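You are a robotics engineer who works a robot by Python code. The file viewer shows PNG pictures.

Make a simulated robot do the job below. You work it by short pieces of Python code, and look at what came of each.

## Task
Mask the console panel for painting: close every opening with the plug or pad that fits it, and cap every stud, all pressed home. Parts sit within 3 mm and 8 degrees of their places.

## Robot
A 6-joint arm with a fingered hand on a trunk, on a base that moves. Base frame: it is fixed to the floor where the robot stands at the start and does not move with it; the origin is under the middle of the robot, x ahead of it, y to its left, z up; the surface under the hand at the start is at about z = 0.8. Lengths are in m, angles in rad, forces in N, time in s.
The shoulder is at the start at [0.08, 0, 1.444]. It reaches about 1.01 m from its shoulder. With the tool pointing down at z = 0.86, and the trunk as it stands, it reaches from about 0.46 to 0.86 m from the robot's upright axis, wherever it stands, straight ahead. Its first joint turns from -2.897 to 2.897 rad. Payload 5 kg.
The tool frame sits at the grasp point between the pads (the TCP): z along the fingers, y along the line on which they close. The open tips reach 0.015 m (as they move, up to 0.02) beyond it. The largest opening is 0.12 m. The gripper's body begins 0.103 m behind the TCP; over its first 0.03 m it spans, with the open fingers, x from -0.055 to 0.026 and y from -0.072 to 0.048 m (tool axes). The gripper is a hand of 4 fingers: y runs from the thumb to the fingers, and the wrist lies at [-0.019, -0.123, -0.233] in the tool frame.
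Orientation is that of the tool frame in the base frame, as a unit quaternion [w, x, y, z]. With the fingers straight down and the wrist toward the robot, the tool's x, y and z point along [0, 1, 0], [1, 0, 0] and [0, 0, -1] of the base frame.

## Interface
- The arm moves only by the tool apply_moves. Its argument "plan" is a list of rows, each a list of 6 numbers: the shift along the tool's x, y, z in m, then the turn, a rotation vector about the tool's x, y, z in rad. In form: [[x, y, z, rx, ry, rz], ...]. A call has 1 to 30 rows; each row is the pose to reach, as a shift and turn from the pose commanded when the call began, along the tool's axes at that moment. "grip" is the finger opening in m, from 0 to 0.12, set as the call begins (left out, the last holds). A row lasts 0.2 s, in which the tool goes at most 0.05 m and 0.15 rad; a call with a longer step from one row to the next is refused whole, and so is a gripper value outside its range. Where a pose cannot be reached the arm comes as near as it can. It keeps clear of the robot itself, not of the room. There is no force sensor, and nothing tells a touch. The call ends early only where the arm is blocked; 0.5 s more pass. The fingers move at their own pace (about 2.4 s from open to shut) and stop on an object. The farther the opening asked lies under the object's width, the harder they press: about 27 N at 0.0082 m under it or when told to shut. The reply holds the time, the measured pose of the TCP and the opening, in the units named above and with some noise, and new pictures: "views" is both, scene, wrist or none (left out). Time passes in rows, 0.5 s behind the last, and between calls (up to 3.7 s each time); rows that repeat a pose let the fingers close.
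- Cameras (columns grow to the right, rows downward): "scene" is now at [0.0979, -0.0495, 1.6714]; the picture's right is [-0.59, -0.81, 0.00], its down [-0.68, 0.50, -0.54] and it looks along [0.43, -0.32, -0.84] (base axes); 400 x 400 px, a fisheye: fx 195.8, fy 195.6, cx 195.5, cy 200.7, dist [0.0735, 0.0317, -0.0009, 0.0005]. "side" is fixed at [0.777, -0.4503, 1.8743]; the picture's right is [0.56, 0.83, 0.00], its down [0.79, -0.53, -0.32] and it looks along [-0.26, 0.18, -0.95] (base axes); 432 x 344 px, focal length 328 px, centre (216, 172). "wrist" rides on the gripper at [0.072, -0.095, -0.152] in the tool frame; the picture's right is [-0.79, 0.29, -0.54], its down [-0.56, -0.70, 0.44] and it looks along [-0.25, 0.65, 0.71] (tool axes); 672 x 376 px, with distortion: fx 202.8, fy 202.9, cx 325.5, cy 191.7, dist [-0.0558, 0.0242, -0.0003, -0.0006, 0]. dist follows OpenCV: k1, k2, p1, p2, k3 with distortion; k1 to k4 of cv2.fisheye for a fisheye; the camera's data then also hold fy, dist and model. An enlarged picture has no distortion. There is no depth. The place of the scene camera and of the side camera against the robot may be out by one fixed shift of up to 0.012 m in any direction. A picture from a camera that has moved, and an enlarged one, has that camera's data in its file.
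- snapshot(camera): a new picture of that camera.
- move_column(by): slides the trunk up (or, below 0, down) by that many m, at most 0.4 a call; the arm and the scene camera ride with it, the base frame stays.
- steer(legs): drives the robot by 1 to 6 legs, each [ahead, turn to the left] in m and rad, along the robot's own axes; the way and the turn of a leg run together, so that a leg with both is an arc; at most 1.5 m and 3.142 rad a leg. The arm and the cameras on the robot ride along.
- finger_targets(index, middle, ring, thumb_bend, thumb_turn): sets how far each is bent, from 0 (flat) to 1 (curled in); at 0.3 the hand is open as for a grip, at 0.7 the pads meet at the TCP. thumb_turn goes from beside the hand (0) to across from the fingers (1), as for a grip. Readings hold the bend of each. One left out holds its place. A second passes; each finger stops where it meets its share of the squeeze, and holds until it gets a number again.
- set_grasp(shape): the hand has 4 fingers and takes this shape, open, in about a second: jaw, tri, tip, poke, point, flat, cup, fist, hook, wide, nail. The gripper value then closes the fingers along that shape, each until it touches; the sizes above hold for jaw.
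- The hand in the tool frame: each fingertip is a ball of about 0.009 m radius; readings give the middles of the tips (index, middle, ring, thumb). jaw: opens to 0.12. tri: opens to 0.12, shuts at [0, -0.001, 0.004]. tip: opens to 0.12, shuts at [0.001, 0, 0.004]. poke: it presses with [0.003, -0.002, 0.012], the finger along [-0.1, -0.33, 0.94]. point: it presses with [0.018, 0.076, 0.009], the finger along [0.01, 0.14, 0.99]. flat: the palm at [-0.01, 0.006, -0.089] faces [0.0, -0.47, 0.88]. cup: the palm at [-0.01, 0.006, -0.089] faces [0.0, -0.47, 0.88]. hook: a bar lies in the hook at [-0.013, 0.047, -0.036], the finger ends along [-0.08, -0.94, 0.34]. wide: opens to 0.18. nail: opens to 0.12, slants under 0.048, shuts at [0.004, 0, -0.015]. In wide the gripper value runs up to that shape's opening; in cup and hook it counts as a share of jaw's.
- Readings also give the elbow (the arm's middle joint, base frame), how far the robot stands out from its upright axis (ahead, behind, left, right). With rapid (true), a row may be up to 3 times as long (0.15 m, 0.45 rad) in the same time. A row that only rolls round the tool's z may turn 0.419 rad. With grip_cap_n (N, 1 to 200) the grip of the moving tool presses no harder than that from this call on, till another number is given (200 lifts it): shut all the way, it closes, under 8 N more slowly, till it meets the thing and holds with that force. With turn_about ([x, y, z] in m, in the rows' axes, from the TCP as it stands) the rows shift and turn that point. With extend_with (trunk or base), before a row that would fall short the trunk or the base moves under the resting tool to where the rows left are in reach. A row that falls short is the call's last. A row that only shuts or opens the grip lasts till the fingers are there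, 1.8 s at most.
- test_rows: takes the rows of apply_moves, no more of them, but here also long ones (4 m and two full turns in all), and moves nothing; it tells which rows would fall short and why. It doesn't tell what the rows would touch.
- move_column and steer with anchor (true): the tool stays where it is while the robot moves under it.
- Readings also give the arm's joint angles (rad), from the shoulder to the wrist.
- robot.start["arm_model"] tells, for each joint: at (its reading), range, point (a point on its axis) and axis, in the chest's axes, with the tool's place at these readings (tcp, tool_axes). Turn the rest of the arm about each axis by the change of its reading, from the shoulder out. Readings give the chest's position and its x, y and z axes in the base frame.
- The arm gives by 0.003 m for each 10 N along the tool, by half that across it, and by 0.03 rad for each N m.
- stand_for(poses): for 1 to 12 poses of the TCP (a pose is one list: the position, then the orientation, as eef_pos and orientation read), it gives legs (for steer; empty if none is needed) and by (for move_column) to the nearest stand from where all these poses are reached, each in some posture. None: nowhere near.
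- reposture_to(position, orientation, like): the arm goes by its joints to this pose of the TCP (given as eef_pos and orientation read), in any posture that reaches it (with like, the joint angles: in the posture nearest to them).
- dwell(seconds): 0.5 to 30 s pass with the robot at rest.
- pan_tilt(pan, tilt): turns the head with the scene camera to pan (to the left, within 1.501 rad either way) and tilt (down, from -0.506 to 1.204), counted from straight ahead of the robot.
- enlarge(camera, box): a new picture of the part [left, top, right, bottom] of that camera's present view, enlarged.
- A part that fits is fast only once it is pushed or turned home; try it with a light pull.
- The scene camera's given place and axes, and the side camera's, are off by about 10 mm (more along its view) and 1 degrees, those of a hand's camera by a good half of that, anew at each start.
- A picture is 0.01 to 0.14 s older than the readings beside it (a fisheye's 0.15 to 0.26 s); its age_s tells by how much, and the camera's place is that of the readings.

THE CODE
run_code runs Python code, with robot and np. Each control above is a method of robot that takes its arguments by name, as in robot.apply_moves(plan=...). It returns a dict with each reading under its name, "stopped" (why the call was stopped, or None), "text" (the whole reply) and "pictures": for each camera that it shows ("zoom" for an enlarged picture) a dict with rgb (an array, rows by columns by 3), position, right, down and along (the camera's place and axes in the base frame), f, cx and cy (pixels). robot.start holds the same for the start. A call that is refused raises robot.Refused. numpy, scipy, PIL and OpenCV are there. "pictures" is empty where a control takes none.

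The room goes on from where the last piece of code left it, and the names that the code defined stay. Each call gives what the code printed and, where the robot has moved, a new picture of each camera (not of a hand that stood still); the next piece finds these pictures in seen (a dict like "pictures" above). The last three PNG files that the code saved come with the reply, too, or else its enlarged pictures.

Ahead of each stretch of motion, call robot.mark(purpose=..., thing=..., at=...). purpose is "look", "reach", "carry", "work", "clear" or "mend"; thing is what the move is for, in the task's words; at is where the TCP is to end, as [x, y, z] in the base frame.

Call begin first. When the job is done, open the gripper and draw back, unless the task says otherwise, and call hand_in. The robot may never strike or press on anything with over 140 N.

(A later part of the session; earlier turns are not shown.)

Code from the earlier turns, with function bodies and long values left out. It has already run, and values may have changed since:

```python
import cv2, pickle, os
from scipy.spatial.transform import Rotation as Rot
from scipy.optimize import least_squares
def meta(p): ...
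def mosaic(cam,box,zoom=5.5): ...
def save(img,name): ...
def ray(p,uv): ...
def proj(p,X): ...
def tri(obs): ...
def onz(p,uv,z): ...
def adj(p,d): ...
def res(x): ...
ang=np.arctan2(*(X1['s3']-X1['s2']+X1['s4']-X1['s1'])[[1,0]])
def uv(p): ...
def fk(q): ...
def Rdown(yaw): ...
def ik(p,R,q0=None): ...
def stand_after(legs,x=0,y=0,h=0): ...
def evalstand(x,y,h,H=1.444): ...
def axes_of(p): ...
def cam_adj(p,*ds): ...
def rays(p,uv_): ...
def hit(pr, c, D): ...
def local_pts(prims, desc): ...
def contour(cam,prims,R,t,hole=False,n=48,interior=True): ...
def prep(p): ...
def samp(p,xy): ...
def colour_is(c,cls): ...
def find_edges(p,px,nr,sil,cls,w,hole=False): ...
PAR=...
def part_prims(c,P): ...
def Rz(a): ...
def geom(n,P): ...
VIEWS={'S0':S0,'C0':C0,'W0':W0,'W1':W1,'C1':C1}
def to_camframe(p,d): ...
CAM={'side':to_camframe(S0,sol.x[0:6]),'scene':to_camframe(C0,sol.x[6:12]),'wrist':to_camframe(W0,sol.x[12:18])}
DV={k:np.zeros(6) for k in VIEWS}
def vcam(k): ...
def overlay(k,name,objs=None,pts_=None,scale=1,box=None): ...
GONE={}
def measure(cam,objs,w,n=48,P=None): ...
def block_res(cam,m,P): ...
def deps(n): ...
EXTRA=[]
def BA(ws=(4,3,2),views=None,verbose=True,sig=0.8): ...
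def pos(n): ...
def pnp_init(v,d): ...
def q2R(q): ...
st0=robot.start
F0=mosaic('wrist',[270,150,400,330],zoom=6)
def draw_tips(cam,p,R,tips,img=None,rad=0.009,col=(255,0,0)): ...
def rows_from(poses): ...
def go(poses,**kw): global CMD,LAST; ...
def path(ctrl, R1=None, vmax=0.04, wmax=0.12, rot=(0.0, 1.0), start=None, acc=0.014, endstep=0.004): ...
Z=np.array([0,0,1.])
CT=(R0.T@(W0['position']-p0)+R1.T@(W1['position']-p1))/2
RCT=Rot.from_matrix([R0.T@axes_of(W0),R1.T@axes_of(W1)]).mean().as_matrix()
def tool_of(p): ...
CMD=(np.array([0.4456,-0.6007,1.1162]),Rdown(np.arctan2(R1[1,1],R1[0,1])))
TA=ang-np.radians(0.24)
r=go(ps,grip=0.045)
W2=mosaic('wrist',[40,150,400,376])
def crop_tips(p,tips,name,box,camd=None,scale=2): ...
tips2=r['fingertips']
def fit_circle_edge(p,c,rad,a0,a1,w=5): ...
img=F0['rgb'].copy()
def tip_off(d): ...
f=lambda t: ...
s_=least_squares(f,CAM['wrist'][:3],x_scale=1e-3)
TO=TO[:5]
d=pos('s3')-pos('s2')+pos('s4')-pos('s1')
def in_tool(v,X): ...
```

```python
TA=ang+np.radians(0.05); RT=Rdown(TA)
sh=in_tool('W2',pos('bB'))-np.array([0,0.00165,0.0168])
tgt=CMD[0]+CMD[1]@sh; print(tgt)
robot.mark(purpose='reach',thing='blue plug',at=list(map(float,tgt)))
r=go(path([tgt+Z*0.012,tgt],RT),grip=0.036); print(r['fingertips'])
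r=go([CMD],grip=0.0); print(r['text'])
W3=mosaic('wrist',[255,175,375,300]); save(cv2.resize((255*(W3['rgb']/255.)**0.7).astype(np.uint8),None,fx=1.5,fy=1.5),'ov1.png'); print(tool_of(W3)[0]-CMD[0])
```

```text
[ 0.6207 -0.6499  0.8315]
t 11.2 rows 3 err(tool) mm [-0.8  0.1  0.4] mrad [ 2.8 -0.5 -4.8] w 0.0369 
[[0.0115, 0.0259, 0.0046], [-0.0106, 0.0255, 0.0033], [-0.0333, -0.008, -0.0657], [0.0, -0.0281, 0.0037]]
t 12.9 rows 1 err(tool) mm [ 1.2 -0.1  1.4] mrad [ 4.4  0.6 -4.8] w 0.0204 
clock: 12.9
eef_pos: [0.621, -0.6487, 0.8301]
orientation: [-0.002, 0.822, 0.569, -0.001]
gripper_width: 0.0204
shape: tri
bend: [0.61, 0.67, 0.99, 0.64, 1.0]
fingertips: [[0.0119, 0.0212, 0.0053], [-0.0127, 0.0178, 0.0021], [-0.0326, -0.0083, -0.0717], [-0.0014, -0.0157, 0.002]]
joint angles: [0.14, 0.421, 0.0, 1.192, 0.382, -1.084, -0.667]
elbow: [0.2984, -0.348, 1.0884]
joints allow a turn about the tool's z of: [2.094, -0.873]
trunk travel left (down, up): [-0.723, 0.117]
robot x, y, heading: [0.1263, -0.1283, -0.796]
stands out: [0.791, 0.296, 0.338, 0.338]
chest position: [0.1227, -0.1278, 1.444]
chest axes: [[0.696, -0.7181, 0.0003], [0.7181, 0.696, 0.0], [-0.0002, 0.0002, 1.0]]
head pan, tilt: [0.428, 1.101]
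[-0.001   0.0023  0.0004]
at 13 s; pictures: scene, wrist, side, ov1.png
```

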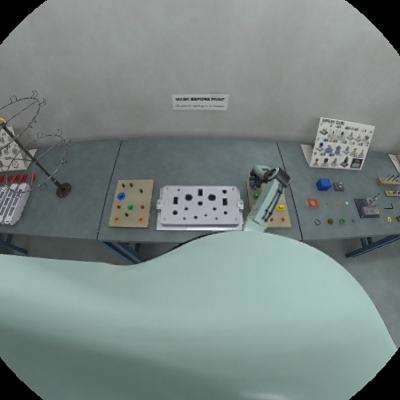

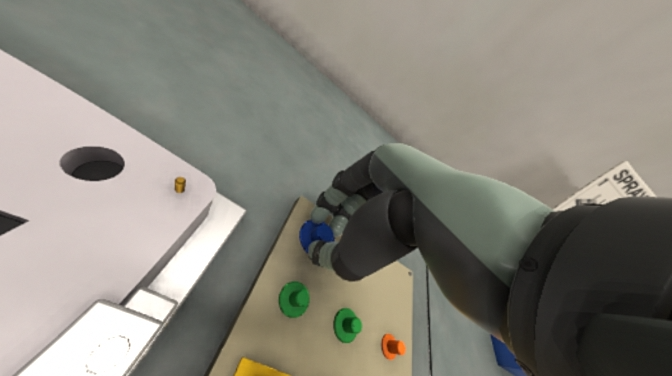

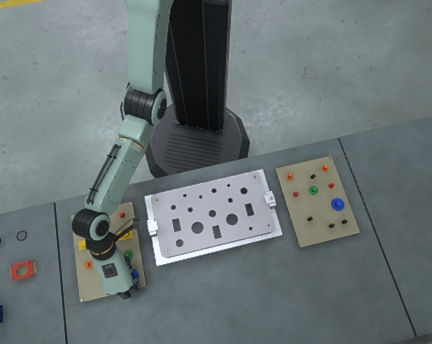

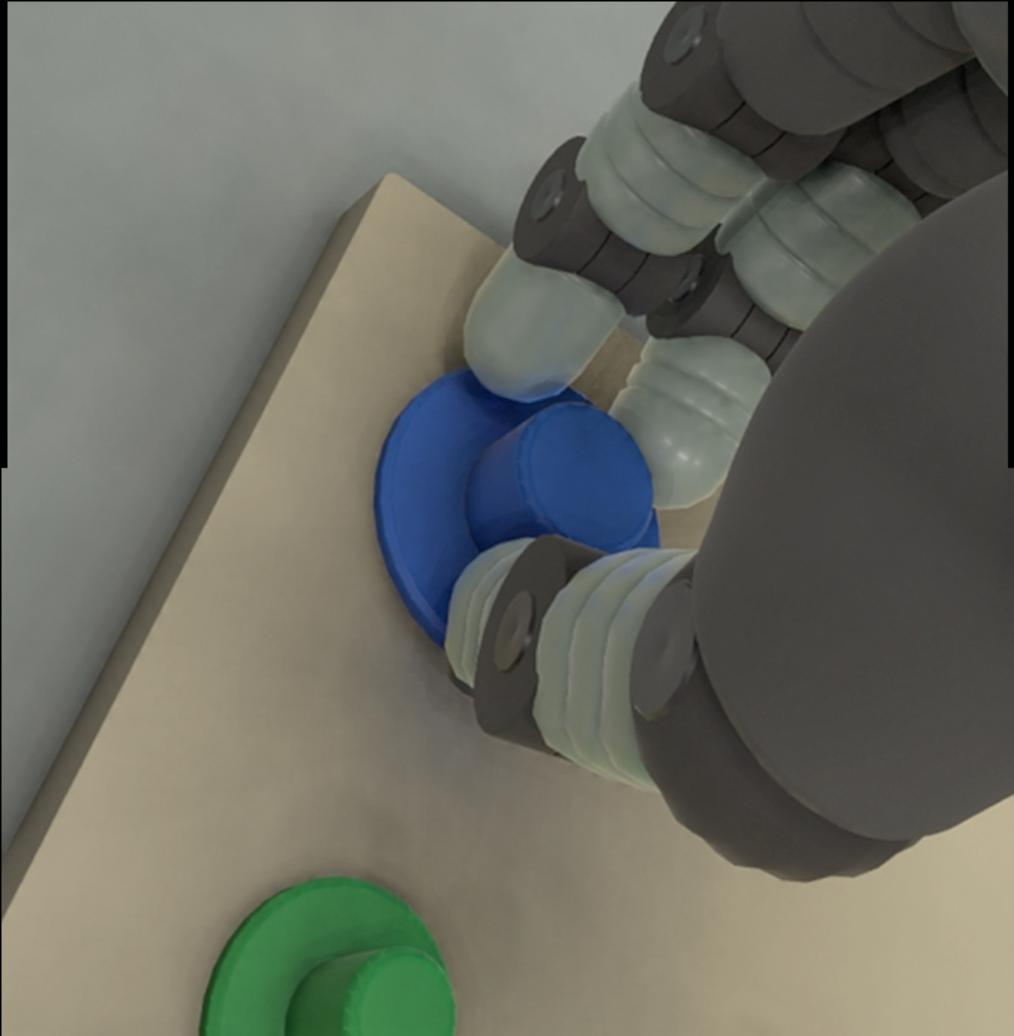

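```python
lib=r'''
def tool_cam(p):
    q=dict(p); prep(p); q['g']=p['g']; q['position']=CT; q['right'],q['down'],q['along']=RCT.T
    return cam_adj(q,CAM['wrist'])
def world_cam(p,tp,tR):
    c=tool_cam(p); A=tR@axes_of(c); c['position']=tp+tR@c['position']; c['right'],c['down'],c['along']=A.T; return c
RDN=np.array([[0,1,0],[1,0,0],[0,0,-1.]])   # part axes (x ahead, z up) in the tool frame
def fit_part(cam,prims,cls,R,t,ws=(14,8,5,3,2),sig_t=0.004,sig_r=0.06,interior=False,n=72,free_yaw=False):
    x=np.zeros(6); sr=np.array([sig_t]*3 if np.isscalar(sig_t) else sig_t); sg=np.concatenate([sr,[sig_r,sig_r,0.1 if free_yaw else 1e-4]])
    pose=lambda x:(R@Rot.from_rotvec(x[3:]).as_matrix(),t+x[:3])
    for w in ws:
        Rr,tt=pose(x); D,px,nr,sil=contour(cam,prims,Rr,tt,n=n,interior=interior)
        e,good=find_edges(cam,px,nr,sil,cls,w); L=local_pts(prims,D[good]); e=e[good]; nr=nr[good]; wt=np.where(sil[good],1,0.4)
        def f(x):
            Rr,tt=pose(x); return np.sum((proj(cam,L@Rr.T+tt)-e)*nr,1)
        for it in range(5):
            r0=f(x); Jm=np.array([(f(x+1e-6*np.eye(6)[j])-r0)/1e-6 for j in range(6)]).T
            ww=wt**2/(1+(r0/(0.25*w))**2)*0.5
            Hm=Jm.T@(Jm*ww[:,None])+np.diag(1/sg**2); x=x-np.linalg.solve(Hm,Jm.T@(r0*ww)+x/sg**2)
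    Rr,tt=pose(x); r0=f(x)
    return dict(R=Rr,t=tt,n=int((np.abs(r0)<1).sum()),med=float(np.median(np.abs(r0))) if len(r0) else 9,sd=np.sqrt(np.diag(np.linalg.inv(Hm))),e=e,prims=prims)
def fit_tool(p,objs,ws=(14,8,4,3,2),init=None):
    tp,tR=init or tool_of(p); x=np.zeros(6); sg=np.array([.0012]*3+[.003]*3)
    pose=lambda x:(tp+x[:3],Rot.from_rotvec(x[3:]).as_matrix()@tR)
    for w in ws:
        M=measure(world_cam(p,*pose(x)),objs,w)
        if not M: break
        Xw=[]
        for m in M:
            pr,R,t=geom(m[0],PAR); Xw.append(local_pts(pr,m[1])@R.T+t)
        Xw=np.concatenate(Xw); e=np.concatenate([m[2] for m in M]); nr=np.concatenate([m[3] for m in M]); wt=np.concatenate([m[4] for m in M])
        f=lambda x: np.sum((proj(world_cam(p,*pose(x)),Xw)-e)*nr,1)
        for it in range(4):
            r0=f(x); Jm=np.array([(f(x+1e-6*np.eye(6)[j])-r0)/1e-6 for j in range(6)]).T
            ww=wt**2/(1+(r0/(0.3*w))**2)*0.2
            Hm=Jm.T@(Jm*ww[:,None])+np.diag(1/sg**2); x=x-np.linalg.solve(Hm,Jm.T@(r0*ww)+x/sg**2)
    if M: print('  tool fit: objs',[m[0] for m in M],'med %.2f'%np.median(np.abs(f(x))),'shift',np.round(x*1000,1),'sd',np.round(np.sqrt(np.diag(np.linalg.inv(Hm)))[:3]*1000,2))
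    return pose(x)
def draw_model(img,cam,prims,R,t,col=(0,255,255),hole=False,scale=1,off=(0,0),interior=True):
    ct=contour(cam,prims,R,t,hole=hole,interior=interior)
    if ct is None: return
    for q in ct[1]:
        q=(q-off)*scale
        if abs(q).max()<1e4: cv2.circle(img,(int(q[0]),int(q[1])),1,col,-1)
def bright(img,g=0.7): return (255*(img/255.)**g).astype(np.uint8)
'''
open('lib4.py','w').write(lib); exec(lib)
# hole depth from the floor's edge in W2
cam=vcam('W2')
for dep in [0.008,0.009,0.010,0.011,0.012]:
    ph=np.linspace(0,2*np.pi,200); P=pos('g3')+np.stack([PAR['hg']*np.cos(ph),PAR['hg']*np.sin(ph),-dep+0*ph],1); q=proj(cam,P); print(dep,q[:,1].min(),q[:,0].min())
tc=tool_cam(W3)
fp=fit_part(tc,part_prims('b',PAR),'b',RDN,np.array([0,0.003,0.0168]),sig_r=0.002); print(fp['t']*1000,fp['n'],fp['med'],fp['sd']*1000)
tp,tR=fit_tool(W3,['bB','gB1']); print(tR.T@(pos('bB')-tp)*1000, RT.T@(tp-CMD[0])*1000)
```

```text
0.008 130.73841937150053 134.8101156657026
0.009 134.69432903334084 138.03520268493594
0.01 138.60941744565002 141.22399918573797
0.011 142.4843132201695 144.37711428346688
0.012 146.3196321277879 147.49514353779114
[-1.116   2.5132 14.9613] 40 0.5709940143736563 [0.2553 0.5591 0.7704 1.9931 1.9975 0.1   ]
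  tool fit: objs ['gB1'] med 0.84 shift [ 0.8 -1.1  0.4  0.4  0.2  0.3] sd [0.2  0.51 1.  ]
[-1.9279  2.3447 18.1083] [ 1.0298 -0.6895 -0.8445]
at 13 s; pictures: none, as the robot has not moved
```

```python
z=robot.enlarge(camera='wrist',box=[270,195,382,258])['pictures']['zoom']
img=bright(z['rgb'],0.55); tc=tool_cam(z)
img2=draw_tips(tc,np.zeros(3),np.eye(3),r['fingertips'],img.copy(),rad=0.0087)
draw_model(img2,tc,fp['prims'],fp['R'],fp['t'])
save(cv2.resize(np.concatenate([img[:,80:520],img2[:,80:520]],1),None,fx=2.2,fy=2.2,interpolation=cv2.INTER_CUBIC),'ov1.png')
save(cv2.resize(bright(W2['rgb'][840:1180,1480:1920],0.6),None,fx=3,fy=3,interpolation=cv2.INTER_CUBIC),'ov2.png')
z=robot.enlarge(camera='side',box=[100,250,172,307])['pictures']['zoom']; save(cv2.resize(bright(z['rgb']),None,fx=2,fy=2,interpolation=cv2.INTER_CUBIC),'ov3.png')
```

```text
at 13 s; pictures: ov1.png, ov2.png, ov3.png
```

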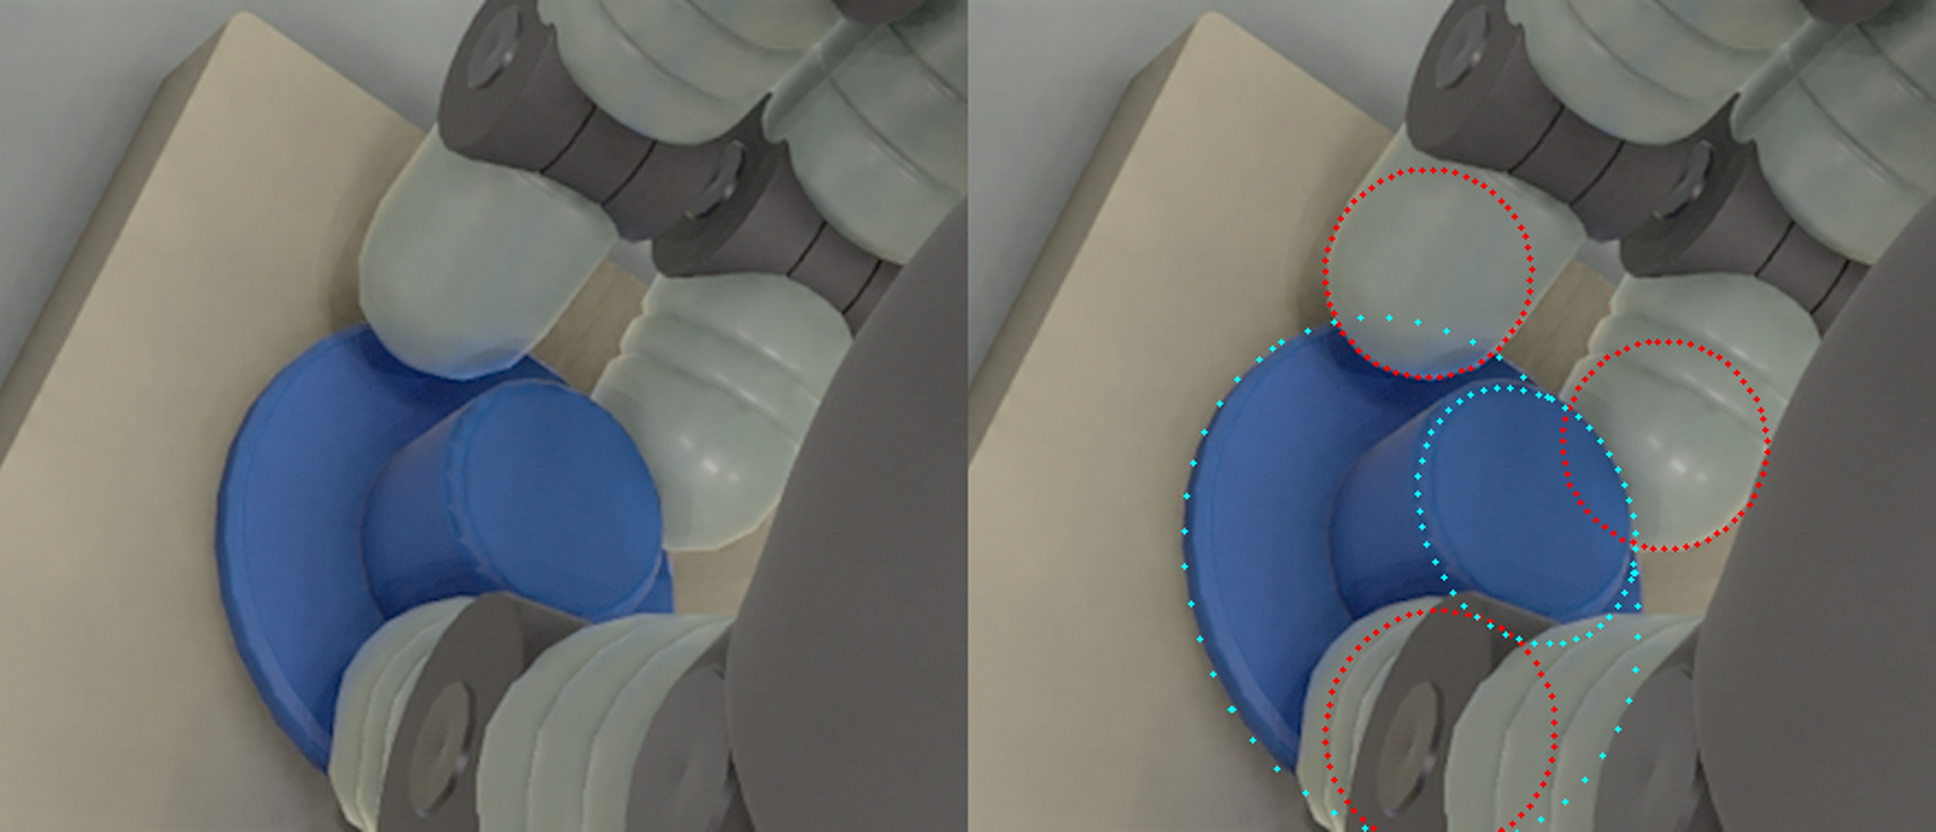

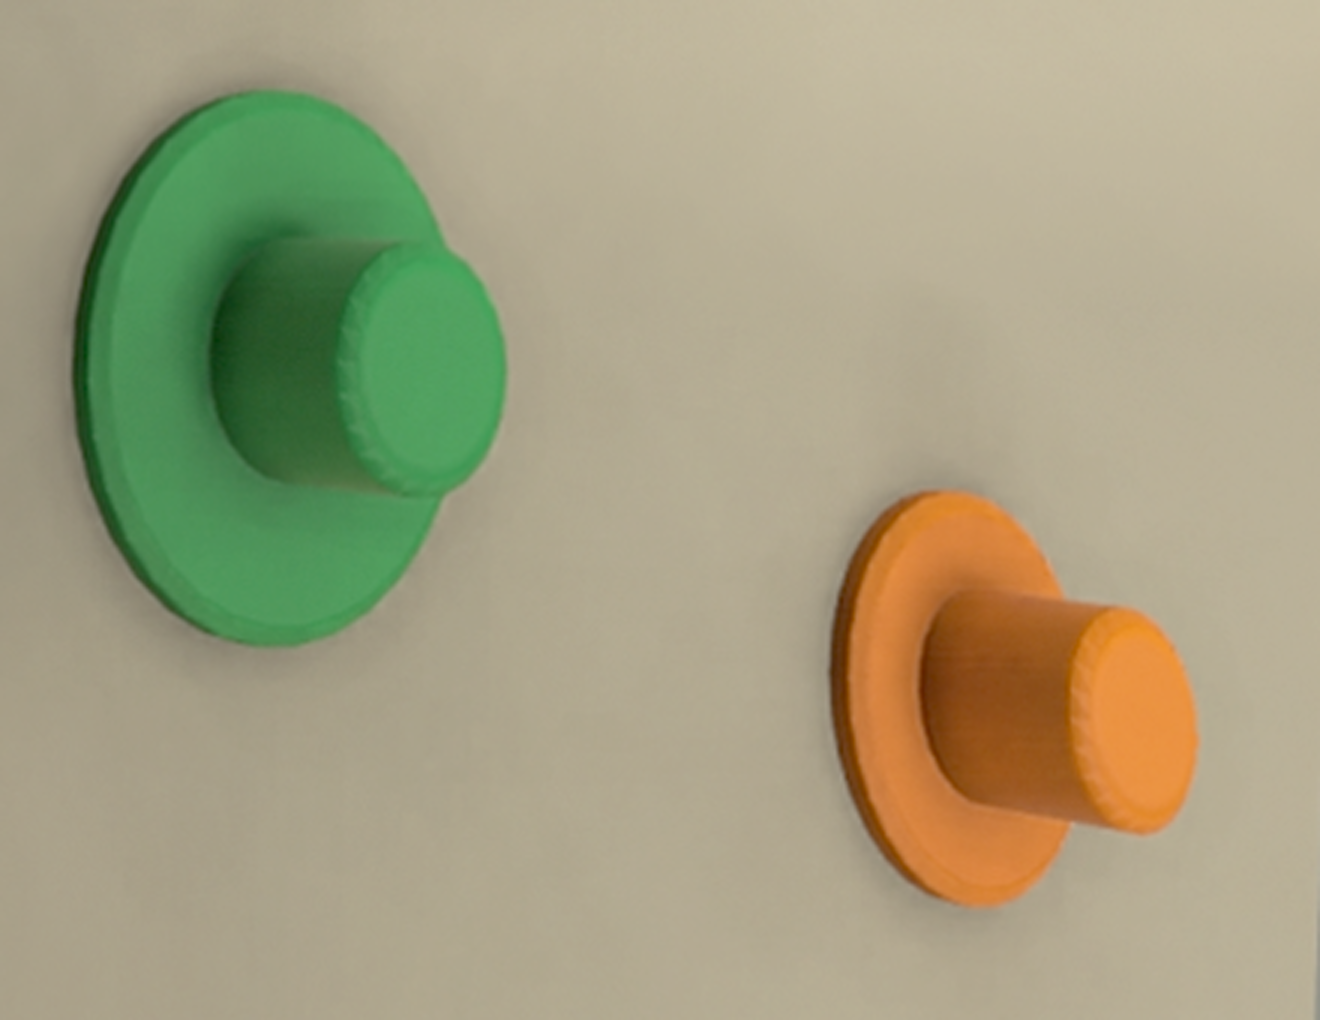

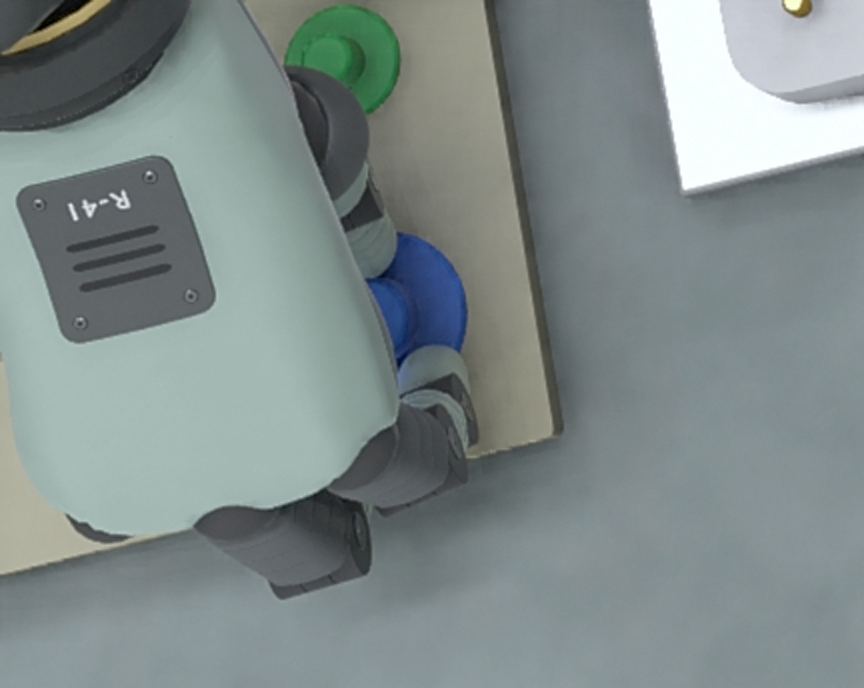

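```python
tgt=pos('b1')-RT@np.array([-0.0005,0.0025,0])+Z*0.038
p=CMD[0]; top=0.925
robot.mark(purpose='carry',thing='blue plug',at=list(map(float,tgt)))
r=go(path([p+Z*0.03,np.array([*p[:2],top]),np.array([*tgt[:2],top]),tgt],RT,acc=0.011)); print(r['fingertips'])
W4=mosaic('wrist',[130,130,400,340]); save(bright(W4['rgb']),'ov1.png'); print(RT.T@(tool_of(W4)[0]-CMD[0]))
```

```text
t 16.0 rows 13 err(tool) mm [-0.3 -1.1  0.6] mrad [ 0.   0.  -0.4] w 0.0159 
[[0.0125, 0.0189, 0.0049], [-0.0127, 0.0152, 0.0016], [-0.0331, -0.0045, -0.0781], [-0.001, -0.0116, 0.0015]]
[-0.0009 -0.0017  0.0011]
at 16 s; pictures: scene, wrist, side, ov1.png
```

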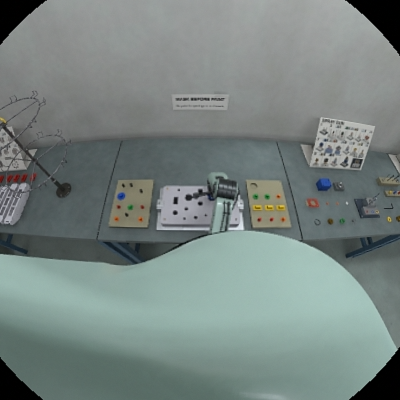

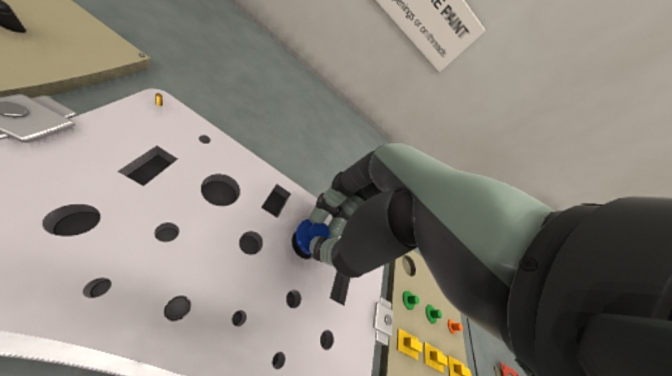

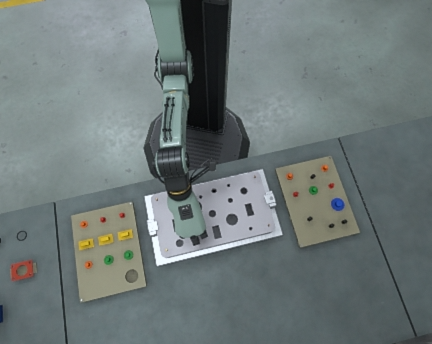

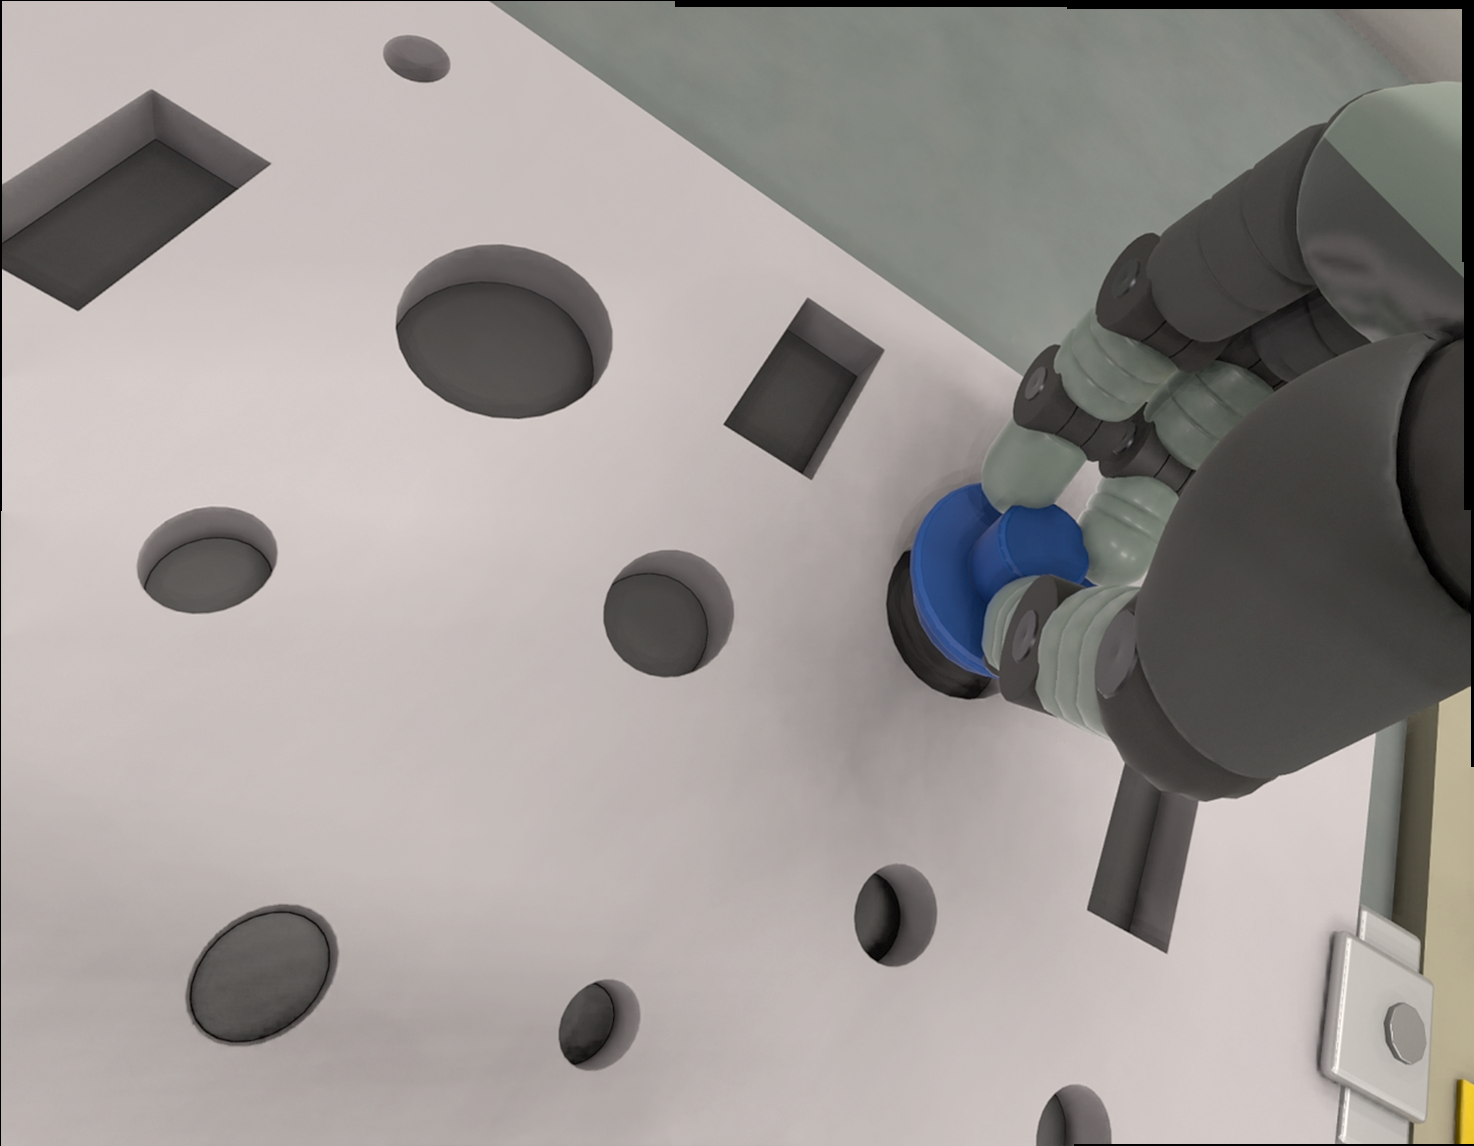

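```python
VIEWS['W4']=W4; DV['W4']=np.zeros(6); GONE['W4']={'bB','b1'}
pnp_init('W4',dict(b2=(504,331),g2=(668,613),o4=(207,560),o2=(895,915),r2=(599,1024),o3=(262,975),r4=(417,58)))
BA(ws=(5,3,2))
# radial brightness profile along the line towards the camera, for three plugs
import matplotlib; matplotlib.use('Agg'); import matplotlib.pyplot as plt
cam=vcam('W2'); fig,ax=plt.subplots(2,2,figsize=(16,14))
for a,n in zip(ax.ravel(),['bB','gB1','gB2','oB1']):
    c=proj(cam,pos(n)+Z*0.006); a.imshow(bright(W2['rgb'],0.55),extent=(0,W2['rgb'].shape[1],W2['rgb'].shape[0],0),interpolation='bicubic'); a.set_xlim(c[0]-115,c[0]+115); a.set_ylim(c[1]+115,c[1]-115)
    f_,k_=PAR['f'+n[0]],PAR['k'+n[0]]; ph=np.linspace(0,2*np.pi,37)
    for rr_,zz in [(f_-.0002,-0.0007),(f_-.0002,0.0007),(f_-0.0017,0.0017),(k_,0.0017),(k_,0.016),(k_-0.001,0.017)]:
        q=proj(cam,pos(n)+np.stack([rr_*np.cos(ph),rr_*np.sin(ph),zz+0*ph],1)); a.plot(q[:,0],q[:,1],'.',ms=3,color='r' if n[0]!='o' else 'b')
plt.tight_layout(); plt.savefig('ov1.png',dpi=100); plt.close()
```

```text
{'S0': (26, 0.24), 'C0': (38, 0.16), 'W0': (27, 0.18), 'W1': (21, 0.19), 'C1': (38, 0.17), 'W2': (7, 0.44), 'W4': (11, 0.13)}
{'zp': np.float64(851.52), 'zt': np.float64(814.22), 'tf': np.float64(0.02), 'hr': np.float64(6.02), 'ho': np.float64(8.51), 'hg': np.float64(11.98), 'hb': np.float64(18.93), 'ha': np.float64(20.01), 'hw': np.float64(11.03), 'fr': np.float64(9.14), 'fo': np.float64(11.76), 'fg': np.float64(15.25), 'fb': np.float64(22.31), 'fa': np.float64(22.78), 'fw': np.float64(13.79), 'kr': np.float64(5.94), 'ko': np.float64(5.92), 'kg': np.float64(6.49), 'kb': np.float64(10.37), 'ka': np.float64(11.5), 'kw': np.float64(5.38), 'kh': np.float64(16.22), 'sr': np.float64(2.93), 'sh': np.float64(12.34), 'cr': np.float64(6.38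), 'ch': np.float64(18.2)}
sd mm zp,x,y [1.4269 0.8368 0.8787]
side [ 4.4435  2.6185  6.6427 -0.1113  2.412   7.1034] [1.1841 1.9917 1.0939 1.4025 1.0244 1.2719]
scene [ -4.6361  -0.7348   3.2856  25.9642  -7.1342 -11.276 ] [1.6771 1.6975 1.9591 2.2705 2.2696 2.3871]
wrist [  1.7288  -4.6475 -20.519    0.2678  13.1906  -7.4519] [0.4032 0.4554 1.5298 1.1586 1.0661 1.2317]
S0 [ 0.  0.  0. -0.  0.  0.]
C0 [-0.2543  0.4966  0.1096  0.6969 -0.2995 -1.2544]
W0 [ 0.1532  0.1042 -0.4512 -0.5703  0.2403 -0.9811]
W1 [ 0.1367 -0.3026  0.251   0.1406 -0.3745  0.7548]
C1 [ 0.1262 -0.5171 -0.0569  0.3417  0.0141  0.8034]
W2 [-0.7012  0.8217 -0.3001 -0.1983 -1.8006 -0.1331]
W4 [ 0.2101 -0.765   0.4113  0.7796  1.9345  0.1636]
Traceback (most recent call last):
  File "code22", line 6, in <module>
    import matplotlib; matplotlib.use('Agg'); import matplotlib.pyplot as plt
    ^^^^^^^^^^^^^^^^^
ModuleNotFoundError: No module named 'matplotlib'
at 16 s; pictures: none, as the robot has not moved
```

```python
def rings_img(cam,R,t,rings,half=115,sc=3.5,n=37,g=0.55):
    c=proj(cam,t+R@np.array([0,0,0.006])); x0,y0=c[0]-half,c[1]-half
    M=np.array([[sc,0,-(x0-0.5)*sc-0.5],[0,sc,-(y0-0.5)*sc-0.5]])
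    img=cv2.warpAffine(bright(cam['rgb'],g),M,(int(2*half*sc),int(2*half*sc)),flags=cv2.INTER_CUBIC)
    ph=np.linspace(0,2*np.pi,n)
    for rr_,zz in rings:
        q=(proj(cam,t+np.stack([rr_*np.cos(ph),rr_*np.sin(ph),zz+0*ph],1)@R.T)-[x0,y0])*sc
        for a in q: cv2.circle(img,(int(a[0]),int(a[1])),1,(255,255,255),-1)
    return img
cam=vcam('W2'); ims=[]
for n in ['bB','gB1','gB2','oB1']:
    f_,k_=PAR['f'+n[0]],PAR['k'+n[0]]
    ims.append(rings_img(cam,np.eye(3),pos(n),[(f_-.0002,-0.0007),(f_-.0002,0.0007),(f_-0.0017,0.0017),(k_,0.0017),(k_,0.016),(k_-0.001,0.017)]))
save(np.concatenate([np.concatenate(ims[:2],1),np.concatenate(ims[2:],1)],0),'ov1.png')
z4=robot.enlarge(camera='wrist',box=[270,200,382,263])['pictures']['zoom']
save(cv2.resize(bright(z4['rgb'],0.55)[:,80:480],None,fx=3,fy=3,interpolation=cv2.INTER_CUBIC),'ov2.png')
```

```text
at 16 s; pictures: ov1.png, ov2.png
```

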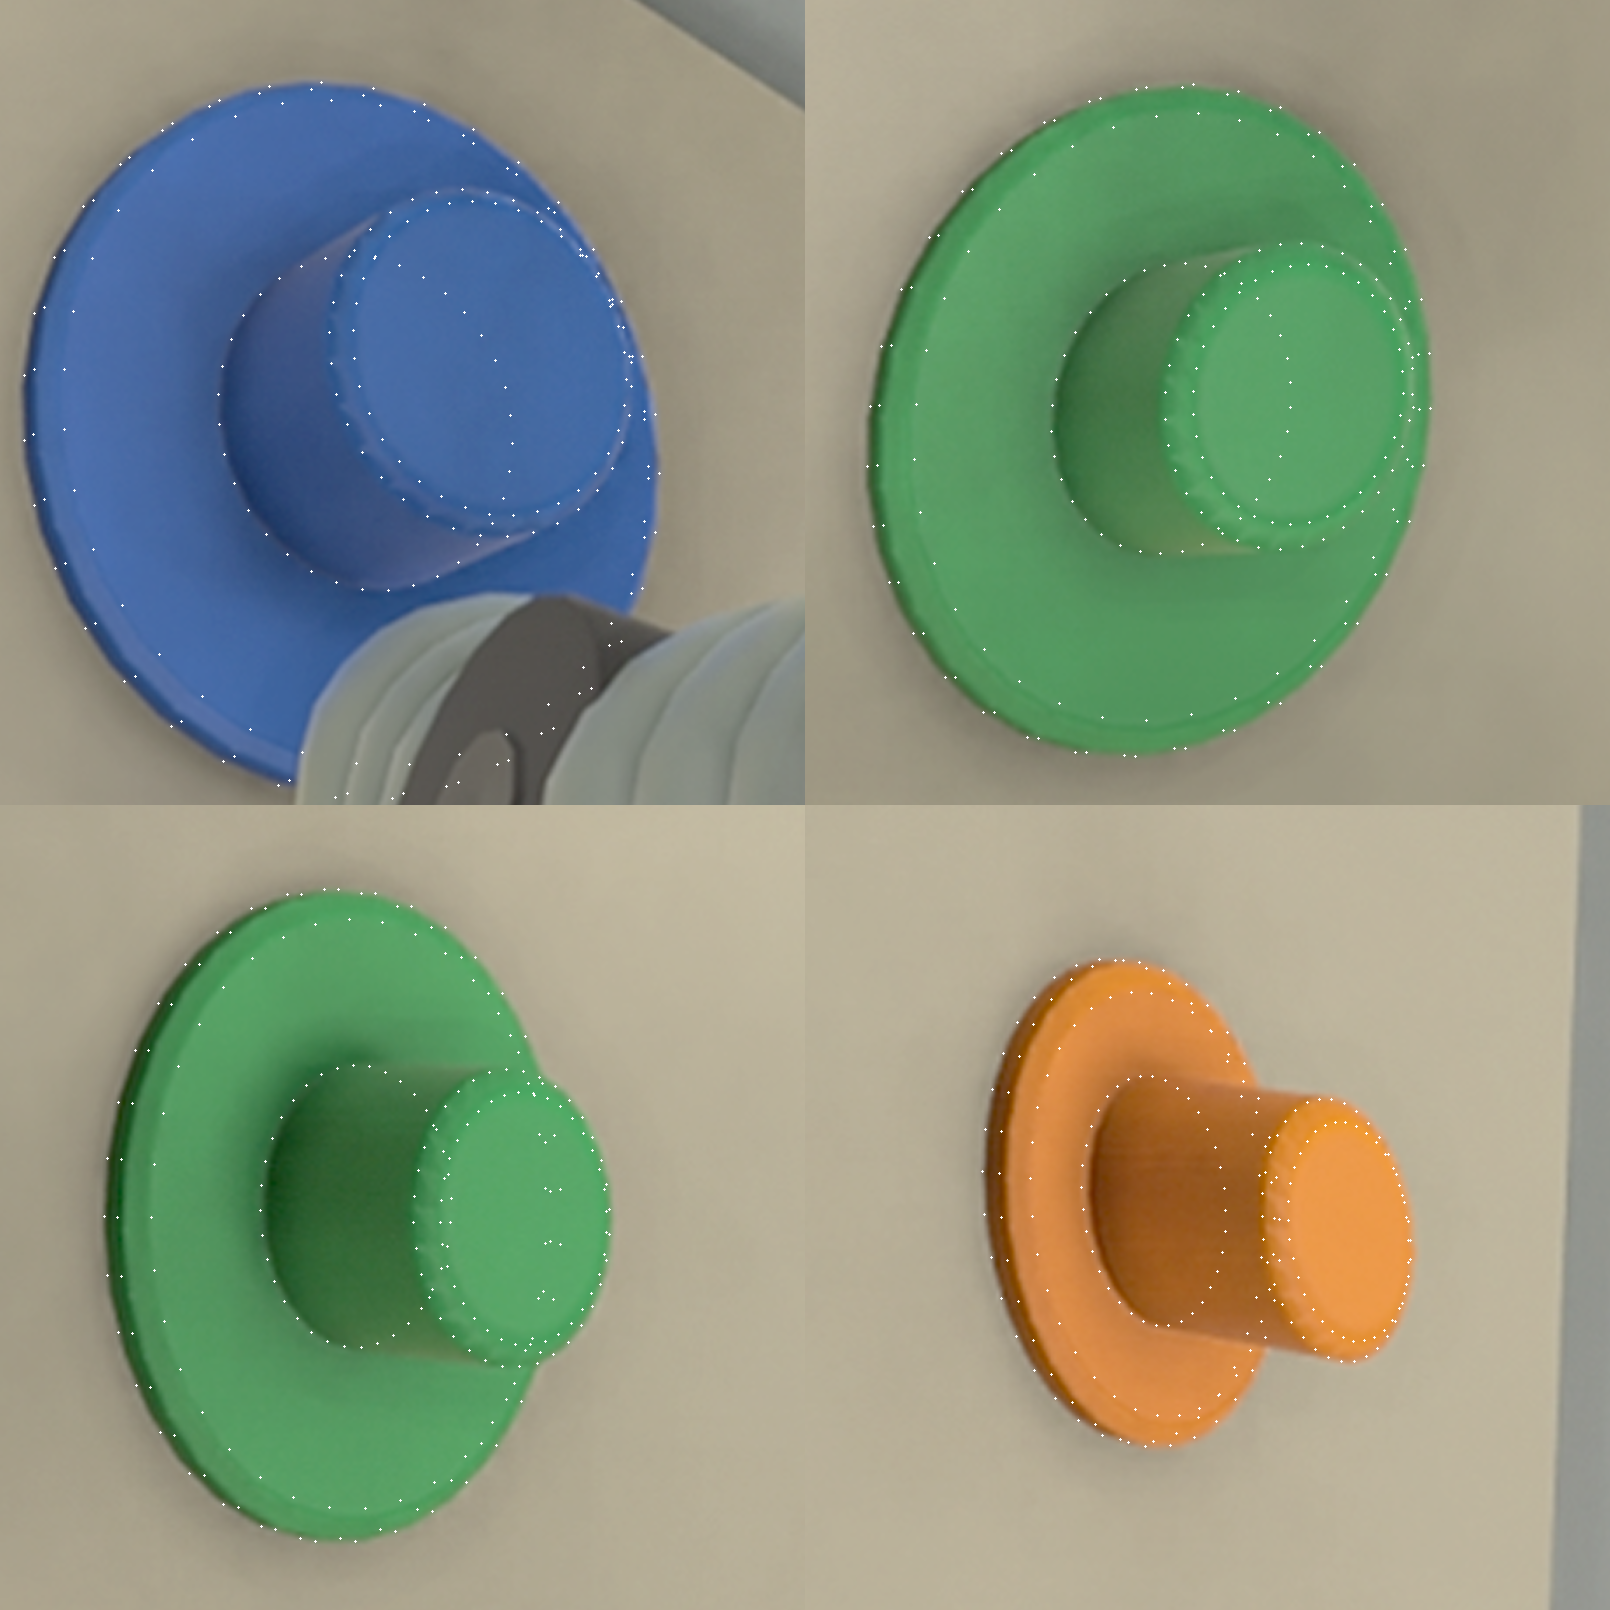

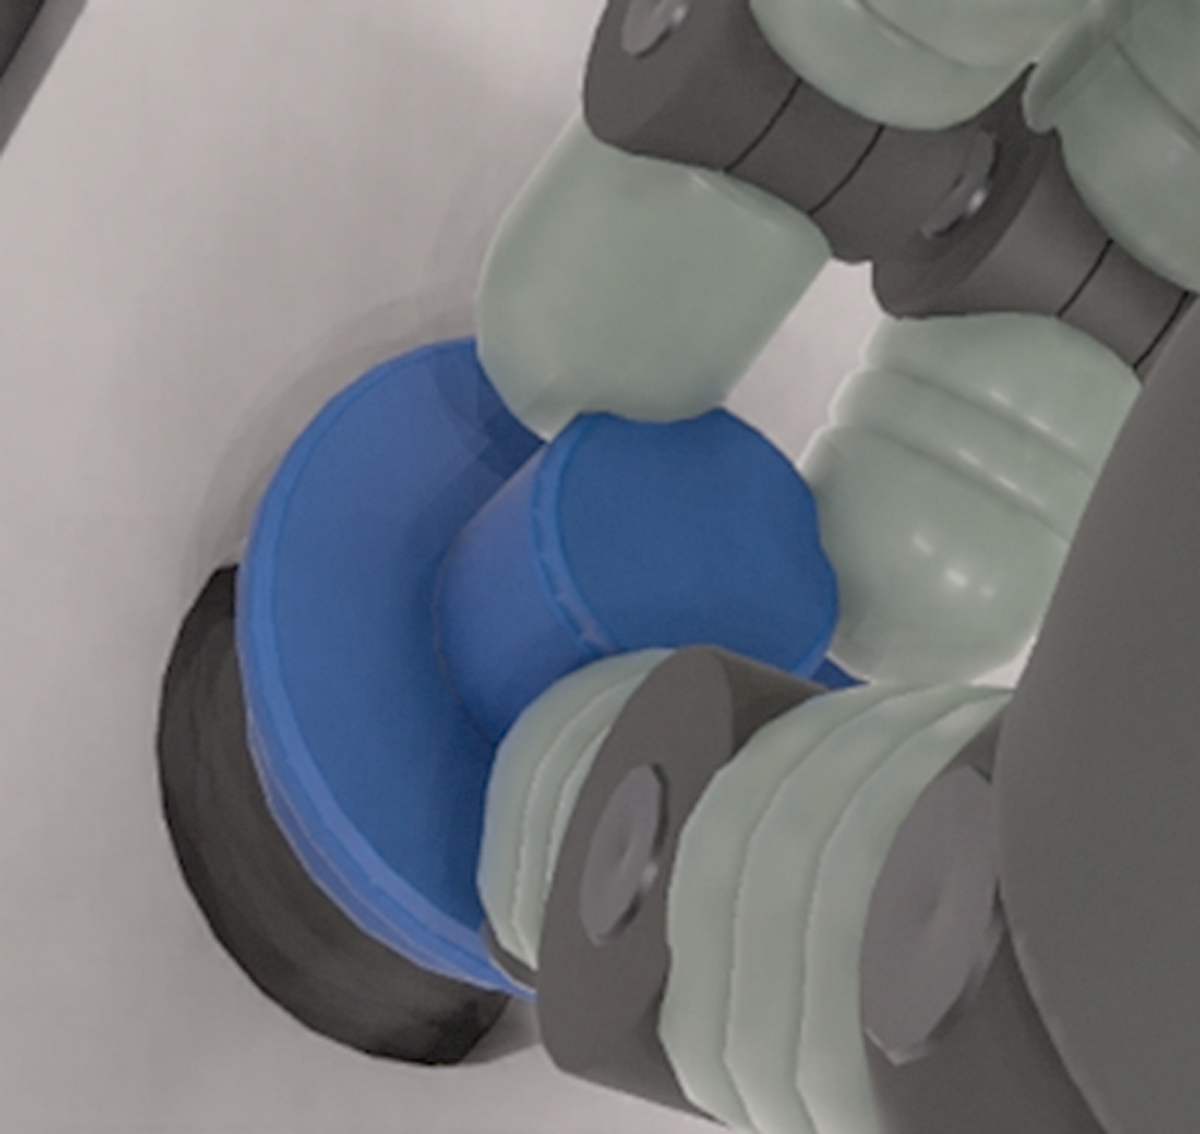

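```python
lib=r'''
KR=dict(r=0.006,o=0.006,g=0.0066,b=0.0104); FR=dict(r=0.009,o=0.0115,g=0.015,b=0.022); HR=dict(r=0.006,o=0.0085,g=0.012,b=0.019)
SHK=0.010
def body(c):
    # occluding prims, and edges (prim, zfrac, weight); origin: underside of the flange
    if c=='k': return [('cyl',0.0064,0,0.018)]
    if c=='y': return [('box',0.0195,0.0105,-SHK,0),('box',0.023,0.014,0,0.002),('box',0.012,0.006,0.0025,0.017)]
    return [('cyl',HR[c]-0.0007,-SHK,0),('cyl',FR[c],0,0.0014),('cyl',FR[c]-0.0015,0.0014,0.0025),('cyl',KR[c],0.0025,0.0167),('cyl',KR[c]-0.001,0.0167,0.0177)]
def edges_of(cam,prims,R,t,use,n=72):
    c=R.T@(cam['position']-t); D=[];T=[];W=[]
    for i,zf,w in use:
        p=prims[i]
        if p[0]=='cyl' and zf!='side':
            for a in np.linspace(0,2*np.pi,n,endpoint=False): D.append([i,np.cos(a),np.sin(a),zf]); T.append([-np.sin(a),np.cos(a),0]); W.append(w)
        elif p[0]=='cyl':
            d=np.hypot(c[0],c[1]); a0=np.arctan2(c[1],c[0]); da=np.arccos(min(1,p[1]/d))
            for a in (a0+da,a0-da):
                for z_ in np.linspace(.1,.9,12): D.append([i,np.cos(a),np.sin(a),z_]); T.append([0,0,1]); W.append(w)
        elif zf!='side':
            for s in np.linspace(-.85,.85,n//4):
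                for g in (-1,1): D.append([i,s,g,zf]);T.append([1,0,0]);D.append([i,g,s,zf]);T.append([0,1,0]); W+=[w,w]
    D=np.array(D,float);T=np.array(T,float);W=np.array(W,float); L=local_pts(prims,D); Xw=L@R.T+t
    px=proj(cam,Xw); tg=proj(cam,Xw+1e-4*T@R.T)-px; tg/=np.linalg.norm(tg,axis=1,keepdims=True)+1e-12; nr=np.stack([tg[:,1],-tg[:,0]],1)
    Lc=L.copy(); Lc[:,:2]*=0.9; nr*=np.where(np.sum(nr*(px-proj(cam,Lc@R.T+t)),1)>=0,1,-1)[:,None]
    first=lambda q: np.array([hit(p,c,rays(cam,q)@R) for p in prims]).min(0)
    sil=~np.isfinite(first(px+0.6*nr)); vis=first(px)>(Xw-cam['position'])@cam['along']-2e-4
    k=vis|sil
    return L[k],px[k],nr[k],sil[k],W[k]
def find2(p,px,nr,sil,cls,w):
    s=np.arange(-w-3,w+3.01,0.5); tg=np.stack([-nr[:,1],nr[:,0]],1)
    P=sum(samp(p,px[:,None,:]+s[None,:,None]*nr[:,None,:]+o*tg[:,None,:]) for o in (-1.5,0,1.5))/3
    G=np.linalg.norm(P[:,2:]-P[:,:-2],axis=2); sc=s[1:-1]; I=np.arange(len(sc))
    ins=P[:,np.clip(I+1-4,0,len(s)-1)]; out=P[:,np.clip(I+1+5,0,len(s)-1)]
    ci,co=colour_is(ins,cls),colour_is(out,cls)
    finger=(out[...,1]>out[...,0]+1.5)&(out[...,1]>out[...,2]+3)&~co
    ok=np.where(sil[:,None],ci&~co&(~finger|NOFING),ci&co)&(np.abs(sc)<=w)[None]
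    ok[:,1:-1]&=(G[:,1:-1]>=G[:,2:])&(G[:,1:-1]>=G[:,:-2])
    score=np.where(ok,G*np.exp(-0.5*(sc/(w*0.8))**2),0); k=np.clip(score.argmax(1),1,len(sc)-2); ii=np.arange(len(px))
    good=score[ii,k]>np.where(sil,4,1.5)
    a,b,c=G[ii,k-1],G[ii,k],G[ii,k+1]; off=np.clip(0.5*(a-c)/np.minimum(a-2*b+c,-1e-6),-1,1)*0.5
    return px+(sc[k]+off)[:,None]*nr,good
NOFING=False
USE={'y':[(1,0,1),(1,1,1),(2,0,.5),(2,1,.3)],'k':[(0,0,1),(0,1,.5),(0,'side',1)]}
for c_ in 'rogb': USE[c_]=[(1,0,1),(1,1,1),(3,0,.7),(3,1,.6),(3,'side',.7)]
def fit_held(cam,c,R,t,ws=(10,6,4,3,2),sig_t=(0.002,0.002,0.002),sig_r=0.1,use=None,prims=None):
    prims=prims or body(c); x=np.zeros(6); sg=np.concatenate([sig_t,[sig_r,sig_r,0.1 if c=='y' else 1e-4]])
    pose=lambda x:(R@Rot.from_rotvec(x[3:]).as_matrix(),t+x[:3])
    for w in ws:
        L,px,nr,sil,W=edges_of(cam,prims,*pose(x),use or USE[c]); e,good=find2(cam,px,nr,sil,c,w)
        L,e,nr=L[good],e[good],nr[good]; wt=np.where(sil,1,0.6*W)[good]
        def f(x):
            Rr,tt=pose(x); return np.sum((proj(cam,L@Rr.T+tt)-e)*nr,1)
        for it in range(5):
            r0=f(x); Jm=np.array([(f(x+1e-6*np.eye(6)[j])-r0)/1e-6 for j in range(6)]).T
            ww=wt**2/(1+(r0/(0.3*w))**2)*0.5
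            Hm=Jm.T@(Jm*ww[:,None])+np.diag(1/sg**2); x=x-np.linalg.solve(Hm,Jm.T@(r0*ww)+x/sg**2)
    Rr,tt=pose(x); r0=f(x)
    return dict(R=Rr,t=tt,score=float(np.sum(wt/(1+(r0/0.7)**2))),n=len(r0),med=float(np.median(np.abs(r0))) if len(r0) else 9,sd=np.sqrt(np.diag(np.linalg.inv(Hm))),e=e,prims=prims,c=c)
def view_fit(cam,fp,half=120,sc=3.5,g=0.55,extra=None,raw=False):
    c=proj(cam,fp['t']+fp['R']@np.array([0,0,0.002])); x0,y0=c[0]-half,c[1]-half
    M=np.array([[sc,0,-(x0-0.5)*sc-0.5],[0,sc,-(y0-0.5)*sc-0.5]])
    img=cv2.warpAffine(bright(cam['rgb'],g),M,(int(2*half*sc),int(2*half*sc)),flags=cv2.INTER_CUBIC)
    if raw: return img
    use=USE[fp['c']]+([(0,0,1)] if fp['c']!='k' else [])
    for a in (edges_of(cam,fp['prims'],fp['R'],fp['t'],use)[1]-[x0,y0])*sc: cv2.circle(img,(int(a[0]),int(a[1])),1,(255,255,255),-1)
    for a in (fp['e']-[x0,y0])*sc: cv2.circle(img,(int(a[0]),int(a[1])),1,(255,0,255),-1)
    if extra is not None:
        for a in (extra-[x0,y0])*sc: cv2.circle(img,(int(a[0]),int(a[1])),1,(0,255,255),-1)
    return img
def tilt(R): return np.degrees(np.arcsin(R[:2,2]))
'''
open('lib5.py','w').write(lib); exec(lib)
tc=tool_cam(z4); best=[]
for ty in [0,0.12,0.24]:
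  for tx in [-0.1,0,0.1]:
    Ri=RDN@Rot.from_rotvec([tx,ty,0]).as_matrix(); ti=np.array([0,0.005,0.003])-Ri[:,2]*0.014
    fp=fit_held(tc,'b',Ri,ti,ws=(14,10,6,4,3,2),sig_t=[0.004]*3,sig_r=0.2); best.append(fp); print(fp['t']*1000,tilt(fp['R']),fp['score'],fp['med'])
fp=max(best,key=lambda q:q['score']); print(fp['sd']); save(view_fit(tc,fp,half=150),'ov1.png')
```

```text
[-0.0683  6.8164 23.1372] [2.806  7.9355] 40.882501397979745 0.5667702194675823
[-0.0492  6.7818 23.0782] [2.9011 7.9547] 41.87566245474196 0.515599483011676
[-0.0537  6.7745 23.0297] [2.9649 7.8057] 42.400947782375276 0.3803482773785295
[ 0.0458  6.597  22.9037] [2.7789 8.451 ] 40.37824679602193 0.5746795801586126
[-0.0051  6.6844 22.936 ] [2.9303 8.0159] 41.75922724064876 0.48279756136837415
[-0.0183  6.7013 22.9357] [3.0229 7.962 ] 42.52190696057367 0.46714988422510506
[-2.6555  5.4153 24.9842] [ 8.6747 17.2272] 26.57635519096776 0.8328183647962053
[ 1.8533  3.0227 19.9174] [-9.2741 12.2209] 23.89140456499472 0.6443997167483895
[ 1.5088  3.7777 21.3175] [-9.6985 12.0086] 24.329460691042705 0.6746459110637881
[0.0003 0.0005 0.0007 0.0104 0.0145 0.0001]
at 16 s; pictures: ov1.png
```

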